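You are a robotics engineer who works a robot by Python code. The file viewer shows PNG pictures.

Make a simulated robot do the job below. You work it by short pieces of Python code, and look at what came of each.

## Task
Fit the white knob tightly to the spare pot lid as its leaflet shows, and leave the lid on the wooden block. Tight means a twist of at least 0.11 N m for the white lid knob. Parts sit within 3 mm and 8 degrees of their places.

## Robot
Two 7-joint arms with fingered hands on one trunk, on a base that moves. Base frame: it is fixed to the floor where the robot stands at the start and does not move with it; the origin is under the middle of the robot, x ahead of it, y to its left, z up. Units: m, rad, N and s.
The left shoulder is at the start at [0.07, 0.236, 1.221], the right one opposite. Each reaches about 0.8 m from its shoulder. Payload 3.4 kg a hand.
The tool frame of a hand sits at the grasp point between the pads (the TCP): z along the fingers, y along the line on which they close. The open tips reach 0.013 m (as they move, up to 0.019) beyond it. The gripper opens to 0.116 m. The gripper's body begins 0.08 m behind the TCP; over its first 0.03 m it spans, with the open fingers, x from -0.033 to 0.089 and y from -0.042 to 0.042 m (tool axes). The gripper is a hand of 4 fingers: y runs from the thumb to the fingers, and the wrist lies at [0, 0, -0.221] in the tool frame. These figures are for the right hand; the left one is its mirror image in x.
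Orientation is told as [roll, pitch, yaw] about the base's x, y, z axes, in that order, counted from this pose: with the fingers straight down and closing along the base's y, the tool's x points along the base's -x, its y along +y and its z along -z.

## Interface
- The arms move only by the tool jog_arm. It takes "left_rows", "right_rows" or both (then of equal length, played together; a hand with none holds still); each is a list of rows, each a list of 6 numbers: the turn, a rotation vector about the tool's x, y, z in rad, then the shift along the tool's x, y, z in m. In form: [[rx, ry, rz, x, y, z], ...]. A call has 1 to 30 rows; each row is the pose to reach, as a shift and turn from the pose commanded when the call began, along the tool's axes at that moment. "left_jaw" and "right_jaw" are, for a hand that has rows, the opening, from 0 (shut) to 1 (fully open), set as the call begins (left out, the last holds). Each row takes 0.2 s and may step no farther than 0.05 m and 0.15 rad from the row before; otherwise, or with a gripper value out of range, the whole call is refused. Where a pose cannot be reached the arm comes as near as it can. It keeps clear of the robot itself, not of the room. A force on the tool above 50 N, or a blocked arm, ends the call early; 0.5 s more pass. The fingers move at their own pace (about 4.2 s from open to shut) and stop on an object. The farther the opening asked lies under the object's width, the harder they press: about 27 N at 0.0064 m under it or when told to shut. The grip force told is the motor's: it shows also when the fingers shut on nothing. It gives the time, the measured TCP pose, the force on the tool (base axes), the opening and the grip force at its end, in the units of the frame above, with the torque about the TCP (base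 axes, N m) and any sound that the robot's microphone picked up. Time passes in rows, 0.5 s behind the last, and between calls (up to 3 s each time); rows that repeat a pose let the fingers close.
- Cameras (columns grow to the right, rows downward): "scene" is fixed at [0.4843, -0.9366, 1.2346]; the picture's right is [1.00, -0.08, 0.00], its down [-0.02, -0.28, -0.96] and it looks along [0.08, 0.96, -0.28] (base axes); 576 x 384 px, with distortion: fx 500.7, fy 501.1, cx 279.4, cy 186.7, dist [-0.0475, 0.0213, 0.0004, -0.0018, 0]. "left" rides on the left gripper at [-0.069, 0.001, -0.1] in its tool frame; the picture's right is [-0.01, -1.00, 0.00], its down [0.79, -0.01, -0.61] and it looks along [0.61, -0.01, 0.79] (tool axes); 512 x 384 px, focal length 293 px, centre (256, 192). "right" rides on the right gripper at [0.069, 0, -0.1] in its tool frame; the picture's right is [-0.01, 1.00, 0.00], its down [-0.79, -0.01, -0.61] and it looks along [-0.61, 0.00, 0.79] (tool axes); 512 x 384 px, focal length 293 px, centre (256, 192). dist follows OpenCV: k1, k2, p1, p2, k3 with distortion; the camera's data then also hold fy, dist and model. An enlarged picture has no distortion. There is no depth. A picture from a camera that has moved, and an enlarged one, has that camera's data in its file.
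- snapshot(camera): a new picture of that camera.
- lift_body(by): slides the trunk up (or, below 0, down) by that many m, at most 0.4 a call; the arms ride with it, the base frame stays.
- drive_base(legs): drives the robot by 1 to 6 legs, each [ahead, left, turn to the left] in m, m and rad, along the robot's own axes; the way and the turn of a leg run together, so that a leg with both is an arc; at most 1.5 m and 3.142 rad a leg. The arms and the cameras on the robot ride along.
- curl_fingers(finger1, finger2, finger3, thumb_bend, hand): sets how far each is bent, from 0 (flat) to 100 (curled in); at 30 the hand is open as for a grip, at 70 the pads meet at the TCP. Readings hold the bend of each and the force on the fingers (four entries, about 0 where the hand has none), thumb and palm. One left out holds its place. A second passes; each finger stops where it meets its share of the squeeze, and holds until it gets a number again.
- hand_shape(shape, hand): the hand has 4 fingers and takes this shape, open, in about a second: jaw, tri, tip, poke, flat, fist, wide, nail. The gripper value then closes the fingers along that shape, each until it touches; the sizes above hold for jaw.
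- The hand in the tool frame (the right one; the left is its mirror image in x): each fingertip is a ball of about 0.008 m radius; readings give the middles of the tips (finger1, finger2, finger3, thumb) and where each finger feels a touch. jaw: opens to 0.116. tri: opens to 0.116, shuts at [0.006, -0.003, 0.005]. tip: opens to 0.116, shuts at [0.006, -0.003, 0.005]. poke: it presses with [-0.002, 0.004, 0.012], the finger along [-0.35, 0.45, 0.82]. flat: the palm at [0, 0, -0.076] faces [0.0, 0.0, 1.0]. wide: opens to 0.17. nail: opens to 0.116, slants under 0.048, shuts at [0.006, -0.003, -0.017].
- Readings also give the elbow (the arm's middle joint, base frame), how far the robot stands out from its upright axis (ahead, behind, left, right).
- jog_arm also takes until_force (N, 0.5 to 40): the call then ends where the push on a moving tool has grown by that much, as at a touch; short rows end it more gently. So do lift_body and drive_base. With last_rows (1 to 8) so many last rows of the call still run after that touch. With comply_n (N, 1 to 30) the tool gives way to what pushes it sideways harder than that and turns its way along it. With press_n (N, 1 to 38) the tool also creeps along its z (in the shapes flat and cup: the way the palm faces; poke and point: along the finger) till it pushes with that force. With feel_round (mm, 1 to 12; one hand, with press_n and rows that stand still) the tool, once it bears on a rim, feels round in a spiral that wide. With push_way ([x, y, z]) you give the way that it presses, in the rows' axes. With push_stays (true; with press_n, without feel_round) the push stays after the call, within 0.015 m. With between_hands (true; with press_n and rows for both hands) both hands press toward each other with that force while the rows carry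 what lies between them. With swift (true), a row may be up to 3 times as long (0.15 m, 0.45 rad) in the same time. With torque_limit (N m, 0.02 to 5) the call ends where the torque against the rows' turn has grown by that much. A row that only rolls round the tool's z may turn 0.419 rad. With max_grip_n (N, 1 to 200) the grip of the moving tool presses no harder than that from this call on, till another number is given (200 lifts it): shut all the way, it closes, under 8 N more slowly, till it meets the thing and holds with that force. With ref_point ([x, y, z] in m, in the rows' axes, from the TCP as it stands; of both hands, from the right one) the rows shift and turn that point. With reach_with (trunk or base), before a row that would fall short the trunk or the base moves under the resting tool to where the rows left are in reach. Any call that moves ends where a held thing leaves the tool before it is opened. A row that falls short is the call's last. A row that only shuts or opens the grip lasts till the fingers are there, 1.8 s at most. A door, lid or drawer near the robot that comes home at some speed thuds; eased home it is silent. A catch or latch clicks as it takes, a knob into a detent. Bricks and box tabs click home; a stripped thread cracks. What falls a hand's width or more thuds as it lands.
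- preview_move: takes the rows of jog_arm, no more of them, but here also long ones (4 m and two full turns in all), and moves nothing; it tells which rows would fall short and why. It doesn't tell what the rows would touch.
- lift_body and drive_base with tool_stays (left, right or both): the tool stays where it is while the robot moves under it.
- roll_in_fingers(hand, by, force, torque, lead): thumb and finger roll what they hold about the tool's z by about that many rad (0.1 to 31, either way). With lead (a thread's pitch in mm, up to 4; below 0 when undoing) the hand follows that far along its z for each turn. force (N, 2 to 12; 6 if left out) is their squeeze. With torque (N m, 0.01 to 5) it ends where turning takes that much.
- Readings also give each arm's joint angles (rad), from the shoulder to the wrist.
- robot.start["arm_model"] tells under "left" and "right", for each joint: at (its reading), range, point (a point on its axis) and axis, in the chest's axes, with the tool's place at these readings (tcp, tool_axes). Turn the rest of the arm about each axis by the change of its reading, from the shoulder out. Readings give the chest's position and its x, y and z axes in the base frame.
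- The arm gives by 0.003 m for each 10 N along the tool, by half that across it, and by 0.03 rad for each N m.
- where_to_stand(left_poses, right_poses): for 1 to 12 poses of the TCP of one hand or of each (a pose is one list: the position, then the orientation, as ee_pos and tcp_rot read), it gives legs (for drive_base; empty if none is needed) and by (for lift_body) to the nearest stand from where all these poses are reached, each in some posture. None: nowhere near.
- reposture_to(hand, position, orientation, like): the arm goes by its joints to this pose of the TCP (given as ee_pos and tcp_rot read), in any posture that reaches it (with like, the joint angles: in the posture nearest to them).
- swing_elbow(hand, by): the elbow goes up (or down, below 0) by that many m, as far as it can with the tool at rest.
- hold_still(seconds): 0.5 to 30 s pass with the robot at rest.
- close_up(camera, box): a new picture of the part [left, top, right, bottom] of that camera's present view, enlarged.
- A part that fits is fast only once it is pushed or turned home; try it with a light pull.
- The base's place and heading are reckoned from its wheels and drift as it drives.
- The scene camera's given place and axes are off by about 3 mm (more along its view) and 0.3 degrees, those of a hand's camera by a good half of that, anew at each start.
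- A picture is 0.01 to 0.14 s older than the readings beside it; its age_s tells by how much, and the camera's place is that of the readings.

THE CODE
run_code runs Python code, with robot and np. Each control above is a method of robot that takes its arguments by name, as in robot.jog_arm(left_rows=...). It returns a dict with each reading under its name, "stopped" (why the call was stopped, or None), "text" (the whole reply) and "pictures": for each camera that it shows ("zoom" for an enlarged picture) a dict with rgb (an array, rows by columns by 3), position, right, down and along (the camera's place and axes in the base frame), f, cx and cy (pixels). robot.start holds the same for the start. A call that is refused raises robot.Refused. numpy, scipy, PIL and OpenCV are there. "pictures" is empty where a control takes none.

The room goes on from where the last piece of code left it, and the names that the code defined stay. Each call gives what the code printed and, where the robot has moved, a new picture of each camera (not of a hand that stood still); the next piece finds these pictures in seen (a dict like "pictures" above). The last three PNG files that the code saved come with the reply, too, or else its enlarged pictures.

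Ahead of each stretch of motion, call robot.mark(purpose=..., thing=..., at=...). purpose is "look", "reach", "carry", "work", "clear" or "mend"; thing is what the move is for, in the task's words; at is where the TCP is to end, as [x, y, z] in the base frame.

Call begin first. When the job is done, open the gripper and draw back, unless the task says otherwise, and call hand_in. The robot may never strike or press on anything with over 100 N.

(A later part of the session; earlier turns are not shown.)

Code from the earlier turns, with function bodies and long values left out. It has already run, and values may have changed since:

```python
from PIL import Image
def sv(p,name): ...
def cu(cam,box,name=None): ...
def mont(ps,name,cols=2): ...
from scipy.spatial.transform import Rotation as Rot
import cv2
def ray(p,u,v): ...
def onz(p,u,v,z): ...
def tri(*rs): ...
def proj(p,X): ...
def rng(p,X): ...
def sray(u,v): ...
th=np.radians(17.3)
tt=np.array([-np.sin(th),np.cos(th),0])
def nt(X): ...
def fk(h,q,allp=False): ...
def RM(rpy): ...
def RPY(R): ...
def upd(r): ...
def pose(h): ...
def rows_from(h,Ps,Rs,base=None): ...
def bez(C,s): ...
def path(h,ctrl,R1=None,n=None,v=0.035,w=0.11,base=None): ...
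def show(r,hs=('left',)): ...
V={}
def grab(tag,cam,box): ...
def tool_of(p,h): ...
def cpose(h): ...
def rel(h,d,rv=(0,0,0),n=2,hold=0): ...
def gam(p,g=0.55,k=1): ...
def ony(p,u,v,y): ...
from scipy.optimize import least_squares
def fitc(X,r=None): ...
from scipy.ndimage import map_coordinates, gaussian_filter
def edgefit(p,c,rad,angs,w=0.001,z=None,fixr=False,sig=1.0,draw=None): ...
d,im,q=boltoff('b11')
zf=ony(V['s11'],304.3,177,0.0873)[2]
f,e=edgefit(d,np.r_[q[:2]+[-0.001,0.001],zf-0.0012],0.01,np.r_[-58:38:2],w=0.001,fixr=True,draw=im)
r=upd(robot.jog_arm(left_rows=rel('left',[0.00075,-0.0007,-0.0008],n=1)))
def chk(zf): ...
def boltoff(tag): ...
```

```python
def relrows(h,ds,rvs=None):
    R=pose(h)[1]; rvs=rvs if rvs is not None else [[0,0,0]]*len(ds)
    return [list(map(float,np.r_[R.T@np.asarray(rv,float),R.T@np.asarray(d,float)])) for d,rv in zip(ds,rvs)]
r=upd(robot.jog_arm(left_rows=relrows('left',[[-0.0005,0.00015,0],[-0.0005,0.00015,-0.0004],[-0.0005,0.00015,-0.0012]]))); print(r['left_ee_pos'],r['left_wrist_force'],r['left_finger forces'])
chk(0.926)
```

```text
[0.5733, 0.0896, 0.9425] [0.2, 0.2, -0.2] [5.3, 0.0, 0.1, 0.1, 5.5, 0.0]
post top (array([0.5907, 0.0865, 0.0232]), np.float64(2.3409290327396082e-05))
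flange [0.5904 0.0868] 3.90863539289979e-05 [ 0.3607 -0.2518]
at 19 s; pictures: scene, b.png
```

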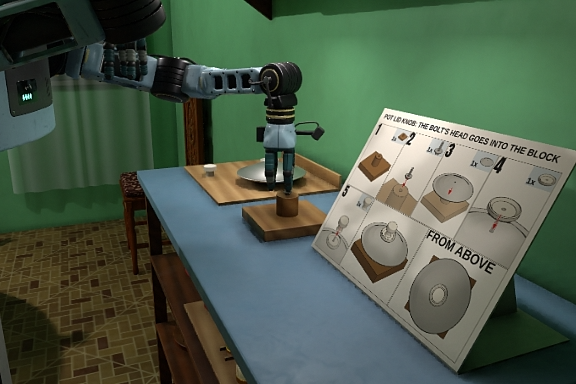

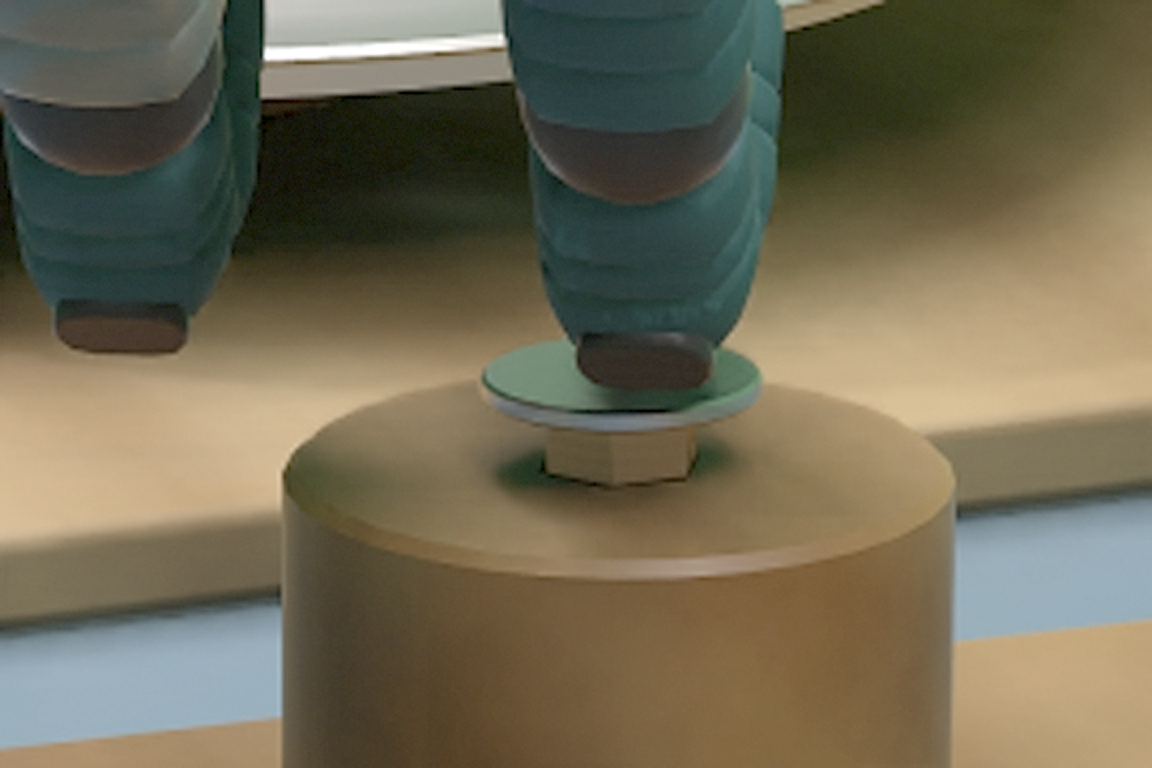

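```python
r=upd(robot.jog_arm(left_rows=relrows('left',[[0,-0.0001,-0.00065*i] for i in range(1,9)]),until_force=2.5)); show(r)
chk(0.9215)
```

```text
t 21.4 stopped None
   left_ee_pos: [0.5742, 0.0876, 0.937]
   left_tcp_rot: [0.017, 0.004, -0.191]
   left_wrist_force: [-0.1, 0.0, -0.7]
   left_moment: [0.03, 0.0, 0.01]
   left_finger_gap: 0.0027
   left_grasp_force: 5.7
   left_shape: tip
   left_bend: [71.0, 71.0, 71.0, 68.0]
   left_finger forces: [5.7, 0.0, 0.1, 0.0, 5.6, 0.0]
   left_fingertips: [[-0.019, 0.0064, 0.0038], [0.0187, 0.0063, 0.0048], [0.0198, -0.0065, 0.0052], [-0.0187, -0.0086, 0.0035]]
   left_touch: [[-0.0172, 0.0016, 0.0041], -, -, [-0.0175, -0.0027, 0.0041]]
   left_joint angles: [1.267, 0.237, -1.236, 1.066, -1.972, 1.658, -1.0]
   left_elbow: [0.3319, 0.2758, 1.1487]
   left joints allow a turn about the tool's z of: [1.92, -4.189]
   robot x, y, heading: [0.0008, 0.0006, 0.003]
   chest position: [0.0045, 0.0003, 1.2205]
post top (array([0.5889, 0.0868, 0.0236]), np.float64(0.00011781666946188672))
flange [0.5879 0.0871] 2.3227320382865e-05 [ 0.9551 -0.2504]
at 21 s; pictures: scene, left, b.png
```

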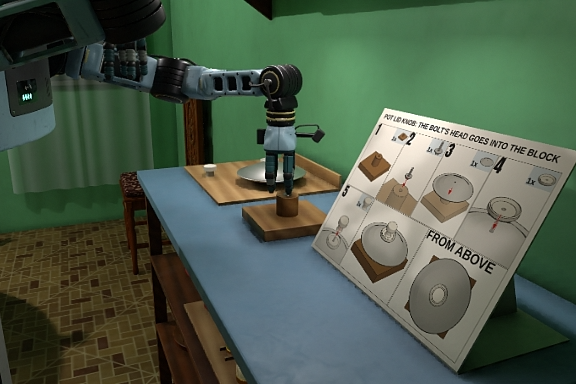

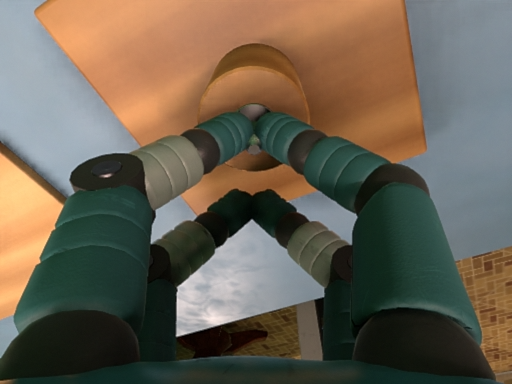

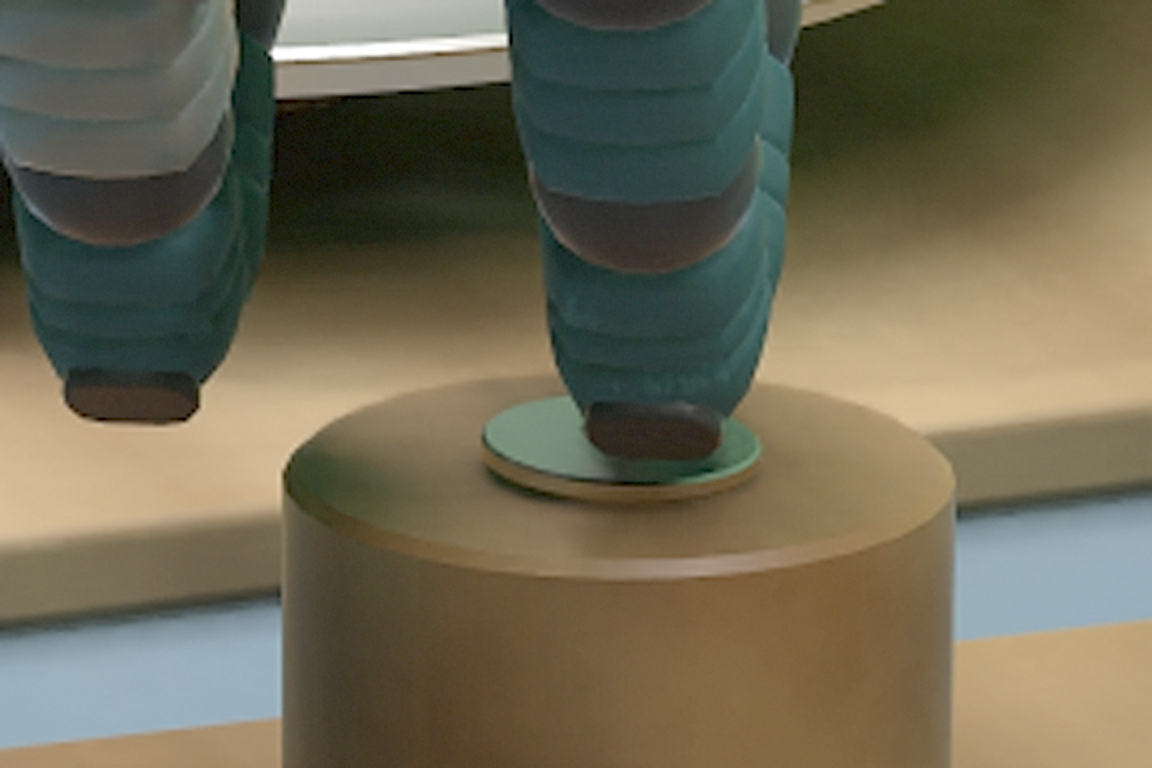

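```python
r=upd(robot.jog_arm(left_rows=relrows('left',[[-0.0006,0,-0.0005]]))); print(r['left_wrist_force'])
robot.mark(purpose='clear',thing='bolt',at=[0.56,0.17,1.10])
P=np.array([0.5727,0.0884,0.9367]); Rn=pose('left')[1]
rows=[[0]*6]*2+[[0,0,0,0,0,-0.004],[0,0,0,0,0,-0.014],[0,0,0,0,0,-0.028]]
P1=P+Rn@[0,0,-0.028]; R1=RM([0,0,1.35]); rv=Rot.from_matrix(Rn.T@R1).as_rotvec()
n=14; u=np.arange(1,n+1)/n; ur=np.cumsum(np.r_[0.4,0.8,np.ones(n-4),0.7,0.3]); ur/=ur[-1]
rows+=rows_from('left',[bez([P1,P1+[0,0,0.11],[0.56,0.17,1.10]],np.sin(a*np.pi/2)) for a in u],[Rn@Rot.from_rotvec(rv*a).as_matrix() for a in ur],(P,Rn))
print(robot.preview_move(left_rows=rows)['text'])
r=upd(robot.jog_arm(left_rows=rows,left_jaw=0.67)); show(r)
a=grab('s13','scene',[277,184,295,196]); sv(gam(a,k=2),'b.png')
```

```text
[0.6, 0.7, 0.4]
every row is in reach
left fingertips at the last pose, as now bent (base frame): [[0.558, 0.19, 1.096], [0.55, 0.153, 1.096], [0.562, 0.15, 1.096], [0.573, 0.185, 1.096]]
t 27.6 stopped None
   left_ee_pos: [0.5603, 0.17, 1.1005]
   left_tcp_rot: [0.003, 0.002, 1.348]
   left_wrist_force: [-0.3, -0.1, -0.2]
   left_moment: [0.01, 0.05, -0.03]
   left_finger_gap: 0.0764
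   left_grasp_force: 0.2
   left_shape: tip
   left_bend: [44.0, 44.0, 43.0, 44.0]
   left_finger forces: [0.2, 0.1, 0.1, 0.1, 0.0, 0.0]
   left_fingertips: [[-0.0192, 0.0463, 0.0039], [0.0191, 0.0463, 0.0045], [0.0188, -0.0464, 0.0055], [-0.0176, -0.0459, 0.0052]]
   left_joint angles: [1.635, 0.508, -1.337, 1.244, -1.602, 1.843, 0.515]
   left_elbow: [0.3187, 0.3443, 1.2437]
   left joints allow a turn about the tool's z of: [3.491, -2.443]
   robot x, y, heading: [0.0008, 0.0006, 0.003]
   chest position: [0.0045, 0.0007, 1.2201]
at 28 s; pictures: scene, left, b.png
```

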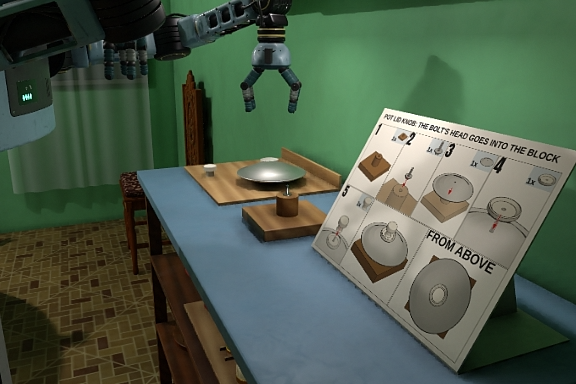

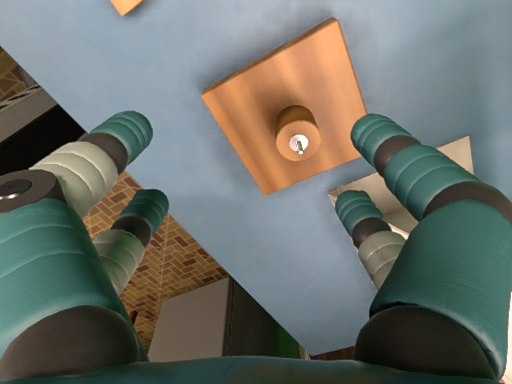

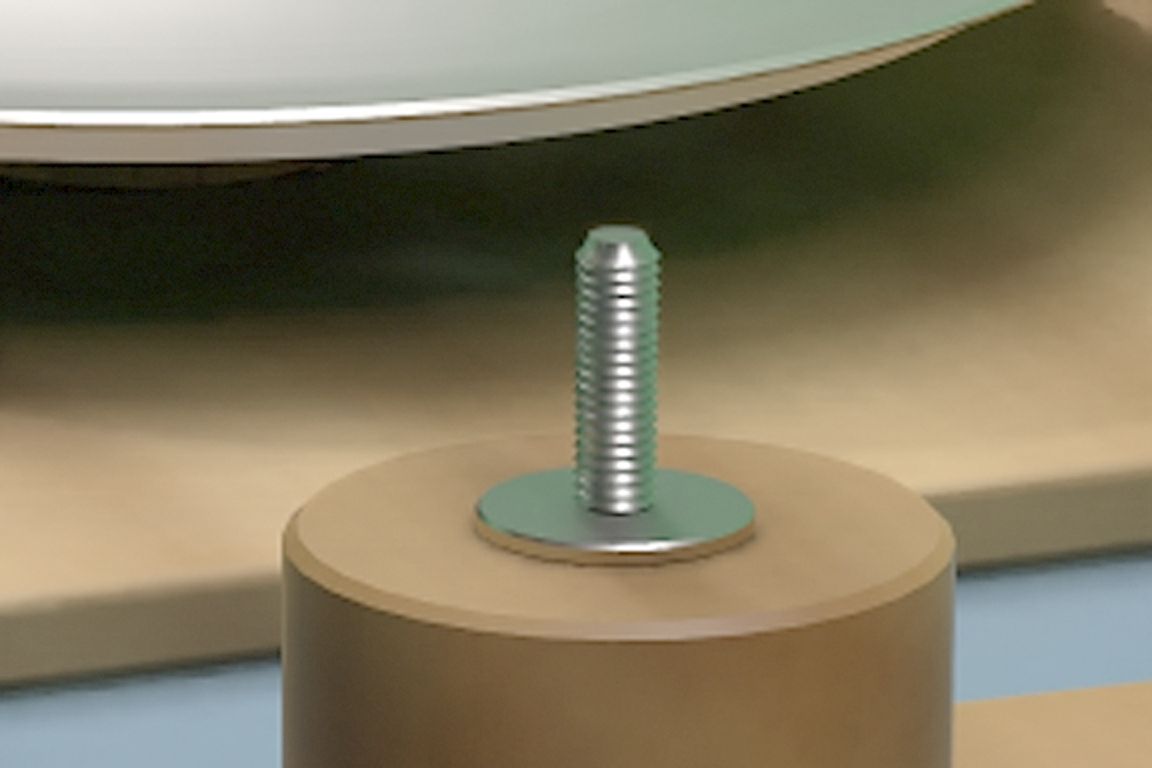

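```python
a=grab('s14','scene',[225,55,321,119]); b=grab('b13','left',[275,125,323,161])
im=gam(a,0.6,2)['rgb'].copy()
P,R_=cpose('left'); P=(P+pose('left')[0])/2
for y in np.arange(-0.08,0.081,0.01):
    for z in np.arange(-0.1,0.021,0.01):
        uv=proj(a,P+R_@[0.019,y,z])*2; cv2.circle(im,(int(uv[0]),int(uv[1])),4 if abs(y)<1e-6 and abs(z)<1e-6 else 1,(255,0,0),-1)
Image.fromarray(im).save('a.png'); sv(b,'b.png')
print('bolt tip (scene)',ony(V['s13'],619/2,235/2,0.0865),'flange top',ony(V['s13'],616/2,509/2,0.0865))
```

```text
bolt tip (scene) [0.5882 0.0865 0.9418] flange top [0.588  0.0865 0.9215]
at 28 s; pictures: a.png, b.png
```

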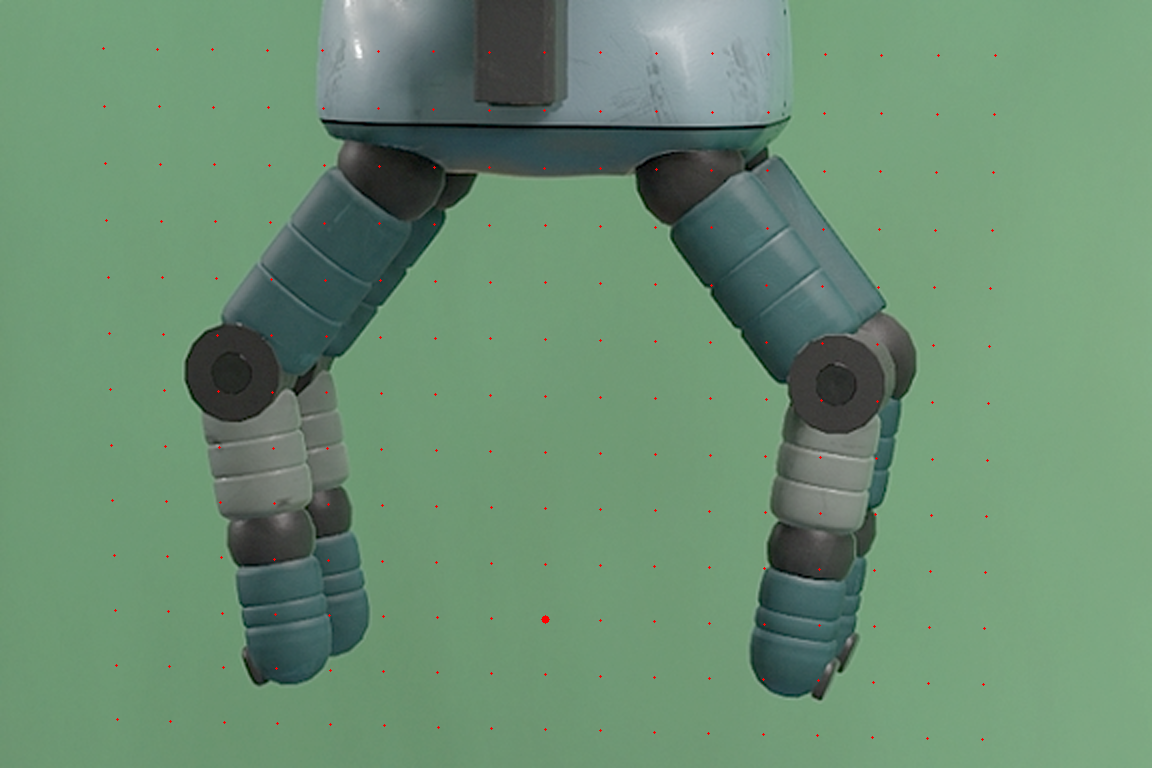

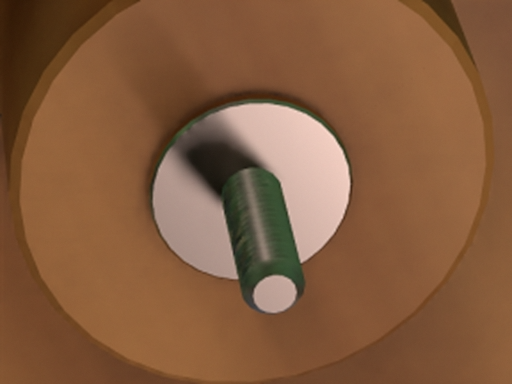

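```python
robot.mark(purpose='reach',thing='spare pot lid',at=[0.56,0.49,0.90])
r=upd(robot.drive_base(legs=[[0.059,0.146,0.30]])); show(r,('left','right'))
```

```text
t 29.9 stopped None
   left_ee_pos: [0.5194, 0.4833, 1.1007]
   left_tcp_rot: [0.004, -0.001, 1.651]
   left_wrist_force: [0.4, -0.4, -0.3]
   left_moment: [0.02, -0.02, -0.01]
   left_finger_gap: 0.0764
   left_grasp_force: 0.1
   left_shape: tip
   left_bend: [44.0, 44.0, 43.0, 44.0]
   left_finger forces: [0.1, 0.1, 0.1, 0.0, 0.0, 0.0]
   left_fingertips: [[-0.0192, 0.0463, 0.0039], [0.0191, 0.0463, 0.0045], [0.0188, -0.0464, 0.0055], [-0.0176, -0.0459, 0.0052]]
   left_joint angles: [1.635, 0.508, -1.337, 1.244, -1.602, 1.843, 0.513]
   left_elbow: [0.2423, 0.5801, 1.242]
   right_ee_pos: [0.2971, 0.2675, 1.1849]
   right_tcp_rot: [-0.001, 0.002, 0.305]
   right_wrist_force: [-0.1, 0.5, -0.6]
   right_moment: [-0.03, 0.01, -0.06]
   right_finger_gap: 0.1159
   right_grasp_force: 0.0
   right_shape: jaw
   right_bend: [30.0, 30.0, 30.0, 30.0]
   right_finger forces: [0.0, 0.0, 0.1, 0.1, 0.0, 0.0]
   right_fingertips: [[0.0185, 0.0663, 0.0051], [-0.0189, 0.0666, 0.0045], [-0.0183, -0.066, 0.0049], [0.019, -0.0659, 0.0048]]
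   right_joint angles: [1.791, 0.131, -1.14, 1.88, 1.937, -1.927, 0.291]
   right_elbow: [0.4288, 0.0175, 1.292]
   robot x, y, heading: [0.0385, 0.151, 0.304]
   chest position: [0.0399, 0.1547, 1.2208]
at 30 s; pictures: scene, right, left
```

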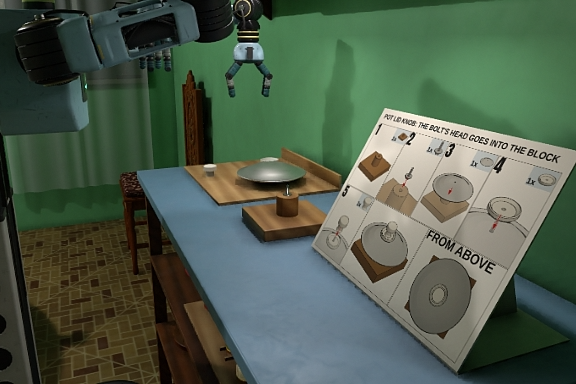

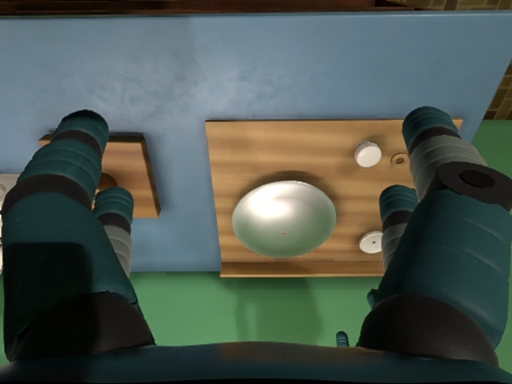

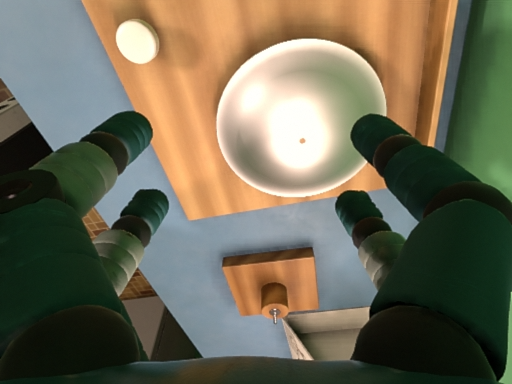

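```python
a=grab('l1','left',[190,30,414,198]); b=grab('l2','right',[222,172,346,265]); c=grab('l3','left',[282,125,322,155]); d=grab('l4','right',[265,218,305,248])
mont([a,b,c,d],'a.png')
e_=grab('l5','left',[255,298,295,328]); f_=grab('l6','right',[350,222,398,258]); g_=grab('l7','right',[345,132,409,180]); h_=grab('l8','left',[105,15,169,63])
mont([e_,f_,g_,h_],'b.png')
s=grab('l9','scene',[232,148,310,200]); sv(gam(s,0.7,2),'c.png')
```

```text
at 30 s; pictures: a.png, b.png, c.png
```

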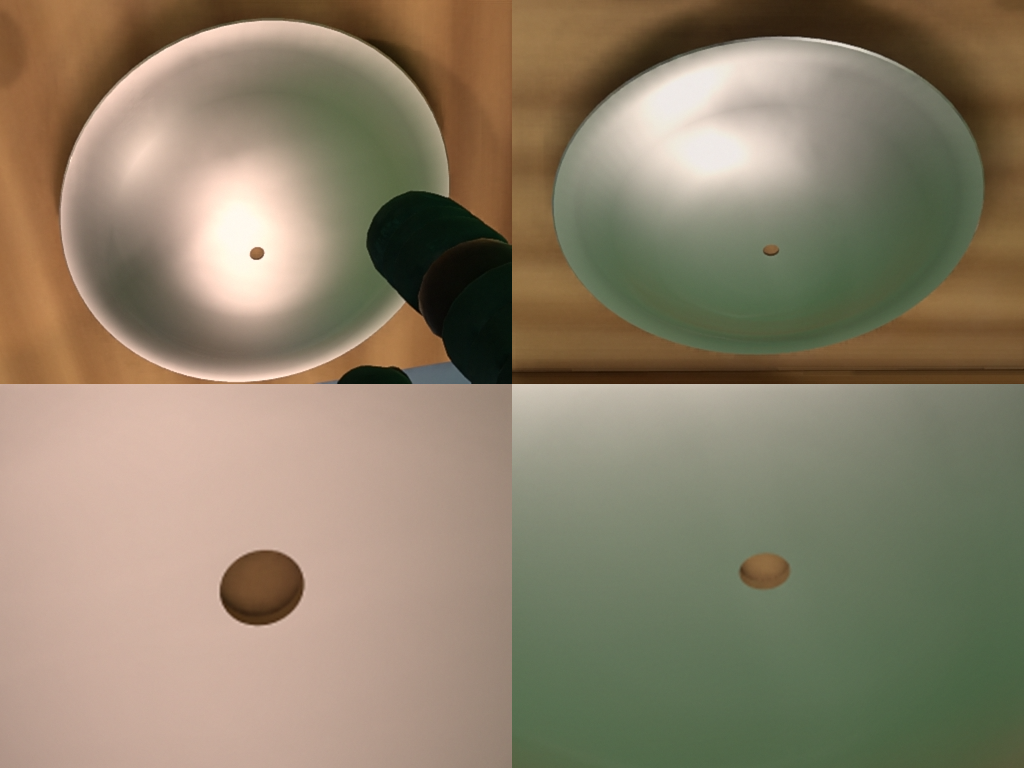

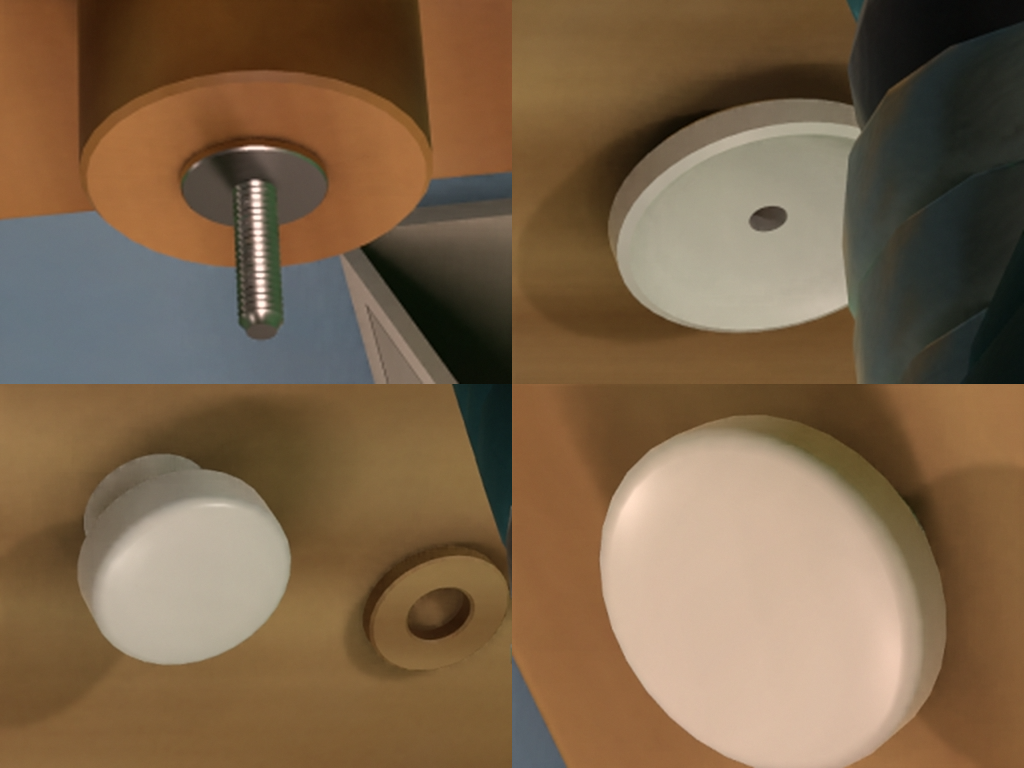

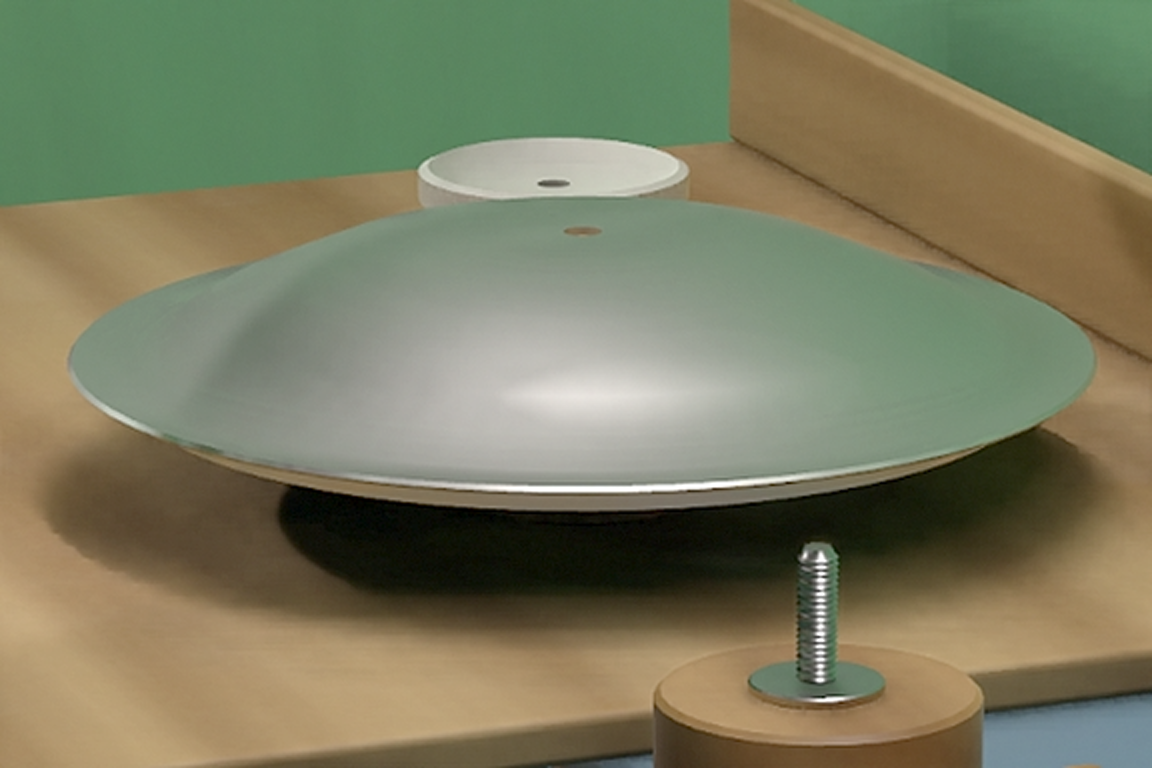

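```python
rl=ray(V['l3'],262,588-384); rr=ray(V['l4'],765-512,571-384); rs=ray(V['l9'],583/2,231/2)
print('hole L+R',tri(rl,rr),'L+S',tri(rl,rs),'R+S',tri(rr,rs))
hole=tri(rl,rr,rs)[0]; print(hole,'d',84*rng(V['l3'],hole)/V['l3']['f'])
for z in (0.879,0.882,0.885):
    for tag in ('l1','l2'):
        q=np.r_[hole[:2],0.098]
        for w in (0.004,0.002): q,e=edgefit(V[tag],np.r_[q[:2],z],q[2],np.arange(0,360,4),w=w)
        print(z,tag,q,e)
y=hole[1]
A_=ony(V['l9'],68/2,364/2,y+0.0067-0.007); B_=ony(V['l9'],1097/2,360/2,y-0.0067-0.007); print('rim sides',A_,B_)
print('rim front top/bottom',ony(V['l9'],583/2,484/2,y-0.098),ony(V['l9'],583/2,495/2,y-0.098),'skirt bottom',[ony(V['l9'],583/2,512/2,y-rr_)[2] for rr_ in (0.09,0.086,0.082)])
print('bolt tip L',onz(V['l5'],262,331,0.9418),'flange',onz(V['l5'],255,186,0.9215),tri(ray(V['l5'],262,331),ray(V['s13'],619/2,235/2)))
print('before drive',onz(V['b13'],275,294,0.9418))
print('collar hole',tri(ray(V['l6'],768-512,218.5),ray(V['l9'],554/2,183.5/2)))
print('knob',tri(ray(V['l7'],190,580-384),ray(V['l8'],757-512,605-384)))
```

```text
hole L+R (array([0.5774, 0.4069, 0.9118]), array([0.0011, 0.0011])) L+S (array([0.5771, 0.4068, 0.9128]), array([0.0009, 0.0009])) R+S (array([0.5761, 0.4072, 0.9123]), array([0.0003, 0.0003]))
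[0.5768 0.407  0.9124] d 0.00714694986320326
0.879 l1 [0.578  0.4035 0.0972] 0.0006194481018395245
0.879 l2 [0.5762 0.4058 0.1006] 0.0010700496106534133
0.882 l1 [0.5795 0.4029 0.0985] 8.081758706884878e-05
0.882 l2 [0.5815 0.4097 0.0977] 0.00019239541736466859
0.885 l1 [0.579  0.4044 0.0976] 0.00010033877984014228
0.885 l2 [0.5789 0.4084 0.0969] 0.00016186293163084758
rim sides [0.4797 0.4067 0.889 ] [0.6716 0.3933 0.8891]
rim front top/bottom [0.5694 0.309  0.8905] [0.5694 0.309  0.8885] skirt bottom [np.float64(0.8832093321996982), np.float64(0.8820881216914866), np.float64(0.8809669111832751)]
bolt tip L [0.5899 0.0779 0.9418] flange [0.5898 0.0783 0.9215] (array([0.5885, 0.0814, 0.9435]), array([0.0009, 0.0009]))
before drive [0.589  0.0835 0.9418]
collar hole (array([0.5833, 0.6046, 0.8754]), array([0.0004, 0.0004]))
knob (array([0.4033, 0.4838, 0.8885]), array([0.0001, 0.0001]))
at 30 s; pictures: none, as the robot has not moved
```

```python
AL=np.radians(42)
def lidpose(h,C,psi,dr=0.0,dz=0.0,Rl=np.eye(3)):
    # C: the top of the lid's hole
    sg=1 if h=='left' else -1
    f=np.array([np.cos(psi),np.sin(psi),0]); o=sg*np.array([-np.sin(psi),np.cos(psi),0])
    z=-o*np.sin(AL)-np.array([0,0,1])*np.cos(AL); x=sg*f; y=np.cross(z,x)
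    return np.asarray(C)+Rl@(o*(0.059+dr)+[0,0,0.0013+dz]),Rl@np.c_[x,y,z]
C0=np.array([0.5772,0.407,0.9124]); C1=np.array([0.589,0.083,0.9235]); ps0=th; ps1=np.radians(5)
rows={}
for h in ('left','right'):
    W=[lidpose(h,C0,ps0,0.017,0.02),lidpose(h,C0,ps0,0.014,-0.003),lidpose(h,C0,ps0),lidpose(h,C0+[0,0,0.08],ps0),lidpose(h,C1+[0,0,0.07],ps1),lidpose(h,C1,ps1),lidpose(h,C1,ps1,0.016,-0.003)]
    rows[h]=rows_from(h,[w[0] for w in W],[w[1] for w in W])
print(robot.preview_move(left_rows=rows['left'],right_rows=rows['right'])['text'])
for z in (0.8885,0.8905):
    for tag in ('l1','l2'):
        q=np.r_[hole[:2],0.096]
        for w in (0.003,0.002,0.001): q,e=edgefit(V[tag],np.r_[q[:2],z],q[2],np.arange(0,360,4),w=w)
        print(z,tag,q,e)
```

```text
every row is in reach
left fingertips at the last pose, as now bent (base frame): [[0.568, 0.119, 0.949], [0.606, 0.122, 0.948], [0.6, 0.191, 0.886], [0.563, 0.187, 0.886]]
right fingertips at the last pose, as now bent (base frame): [[0.572, 0.059, 0.962], [0.61, 0.062, 0.962], [0.618, -0.036, 0.874], [0.58, -0.039, 0.874]]
0.8885 l1 [0.5783 0.406  0.0964] 9.590608289950647e-05
0.8885 l2 [0.5764 0.4074 0.0957] 0.00023318075185752019
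0.8905 l1 [0.5779 0.4069 0.0958] 9.2361582975653e-05
0.8905 l2 [0.5747 0.4066 0.0952] 0.0001966317932637074
at 30 s; pictures: scene
```

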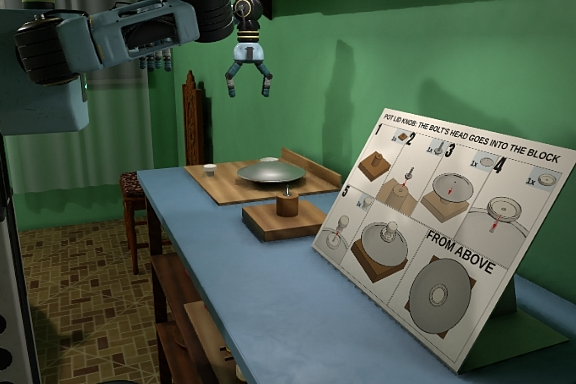

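```python
robot.mark(purpose='reach',thing='spare pot lid',at=list(map(float,lidpose('left',C0,ps0)[0])))
r=upd(robot.lift_body(by=-0.08)); print(r['stopped'],r['left_ee_pos'],r['right_ee_pos'],r['chest position'])
def best(h):
    P,R=cpose(h); P2,R2=pose(h)
    return (P+P2)/2,Rot.from_matrix([R,R2]).mean().as_matrix()
rows={}
for h in ('left','right'):
    b0=best(h); P,R=lidpose(h,C0,ps0,0.018,0.022); o=(1 if h=='left' else -1)*tt
    ctrl=[b0[0]+[0,0.04,0],P+o*0.025+[0,0,0.04],P] if h=='left' else [b0[0]+[0.16,-0.01,0],P+o*0.05+[0,0,0.11],P]
    rows[h]=path(h,ctrl,R,n=22,base=b0)
pv=robot.preview_move(left_rows=rows['left'],right_rows=rows['right'])['text']; print(pv)
if pv.startswith('every'):
    r=upd(robot.jog_arm(left_rows=rows['left'],right_rows=rows['right'],left_jaw=0.735,right_jaw=0.72)); show(r,('left','right'))
    for h in ('left','right'):
        P,R=lidpose(h,C0,ps0,0.018,0.022); b0=best(h); print(h,b0[0]-P,Rot.from_matrix(b0[1]@R.T).as_rotvec())
```

```text
None [0.5202, 0.4839, 1.021] [0.297, 0.2678, 1.1059] [0.0405, 0.1543, 1.1402]
every row is in reach
left fingertips at the last pose, as now bent (base frame): [[0.546, 0.439, 0.963], [0.583, 0.45, 0.962], [0.562, 0.516, 0.9], [0.527, 0.504, 0.9]]
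right fingertips at the last pose, as now bent (base frame): [[0.566, 0.377, 0.976], [0.602, 0.388, 0.976], [0.632, 0.294, 0.887], [0.595, 0.283, 0.887]]
t 37.1 stopped None
   left_ee_pos: [0.5526, 0.4801, 0.9349]
   left_tcp_rot: [0.73, 0.0, -2.841]
   left_wrist_force: [0.3, 1.0, 0.0]
   left_moment: [0.0, -0.01, 0.01]
   left_finger_gap: 0.0843
   left_grasp_force: 0.0
   left_shape: tip
   left_bend: [41.0, 41.0, 41.0, 41.0]
   left_finger forces: [0.0, 0.0, 0.0, 0.0, 0.0, 0.1]
   left_fingertips: [[-0.0189, 0.0503, 0.005], [0.0184, 0.0505, 0.005], [0.018, -0.0497, 0.0052], [-0.019, -0.0502, 0.005]]
   left_joint angles: [1.255, 0.66, -1.115, 1.084, -1.225, 1.421, 1.897]
   left_elbow: [0.2022, 0.6067, 1.0811]
   right_ee_pos: [0.6, 0.3322, 0.9357]
   right_tcp_rot: [0.731, 0.001, 0.304]
   right_wrist_force: [0.3, 0.1, -0.1]
   right_moment: [0.01, -0.03, 0.0]
   right_finger_gap: 0.0832
   right_grasp_force: 0.1
   right_shape: jaw
   right_bend: [42.0, 41.0, 41.0, 41.0]
   right_finger forces: [0.0, 0.1, 0.0, 0.0, 0.0, 0.1]
   right_fingertips: [[0.0195, 0.0492, 0.0038], [-0.018, 0.0498, 0.0034], [-0.0187, -0.0497, 0.0029], [0.0192, -0.0507, 0.0052]]
   right_joint angles: [1.292, 0.354, -1.183, 1.066, 1.798, -1.255, -0.993]
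   right_elbow: [0.4417, -0.0392, 1.0753]
   left joints allow a turn about the tool's z of: [4.887, -1.047]
   right joints allow a turn about the tool's z of: [4.014, -1.92]
   robot x, y, heading: [0.0385, 0.151, 0.304]
   chest position: [0.0407, 0.156, 1.1401]
left [-0.0005  0.0001 -0.0009] [ 0.0016  0.0007 -0.0016]
right [ 0.0002 -0.0012  0.0001] [-0.0017 -0.0002  0.0012]
at 37 s; pictures: scene, right, left, 124_zoom.png, 127_zoom.png, 128_zoom.png
```

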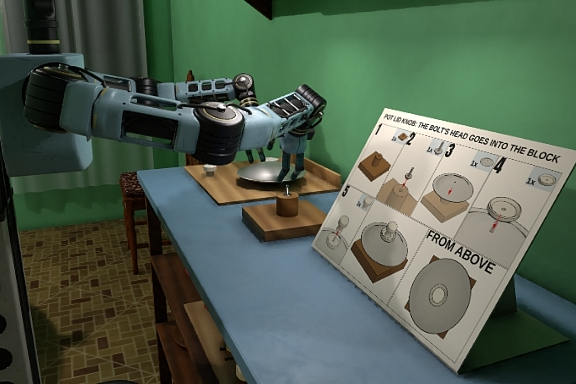

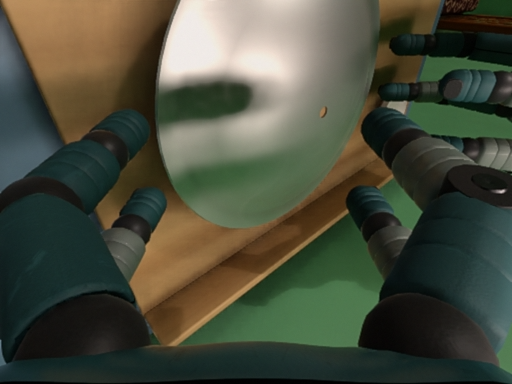

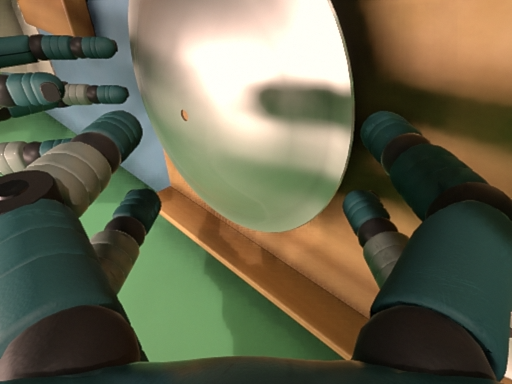

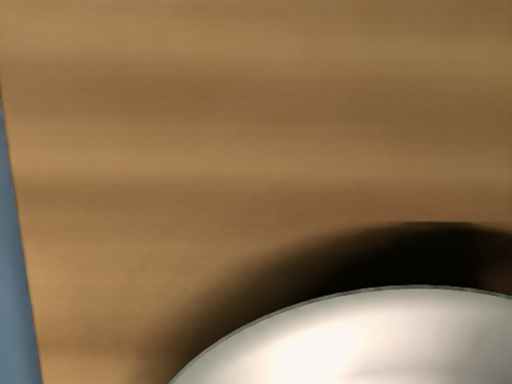

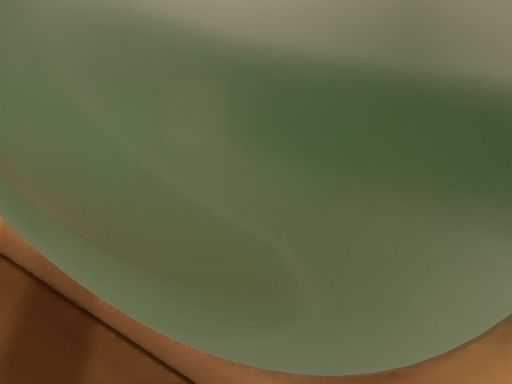

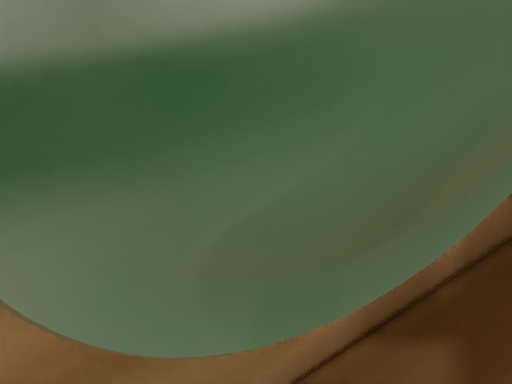

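```python
a=grab('m1','left',[164,100,204,130]); b=grab('m2','right',[303,97,343,127]); c=grab('m3','scene',[245,140,325,193]); d=grab('m4','left',[40,25,150,108])
mont([a,b,gam(c),gam(d)],'a.png')
out=[];FT={}
for h,y in (('left',0.0502),('right',0.0497)):
    for i,t in enumerate(([-0.019,y,0.0048],[-0.019,-y,0.0048],[0.019,y,0.0048],[0.019,-y,0.0048])):
        full=seen[h]; P,R=tool_of(full,h); X=P+R@t; u,v=proj(full,X)
        p=grab('ft_%s%d'%(h,i),h,[int(u-40),int(v-30),int(u-40)+80,int(v-30)+60]); im=gam(p,0.5)['rgb'].copy()
        d=X-p['position']; D=np.linalg.norm(d); d/=D; e1=np.cross(d,[0,0,1]); e1/=np.linalg.norm(e1); e2=np.cross(d,e1)
        for a_ in np.linspace(0,2*np.pi,60):
            uv=proj(p,X+0.00802*(np.cos(a_)*e1+np.sin(a_)*e2)); cv2.circle(im,(int(uv[0]),int(uv[1])),1,(255,0,0),-1)
        out.append({'rgb':im})
mont(out[:4],'b.png'); mont(out[4:],'c.png')
```

```text
at 37 s; pictures: a.png, b.png, c.png
```

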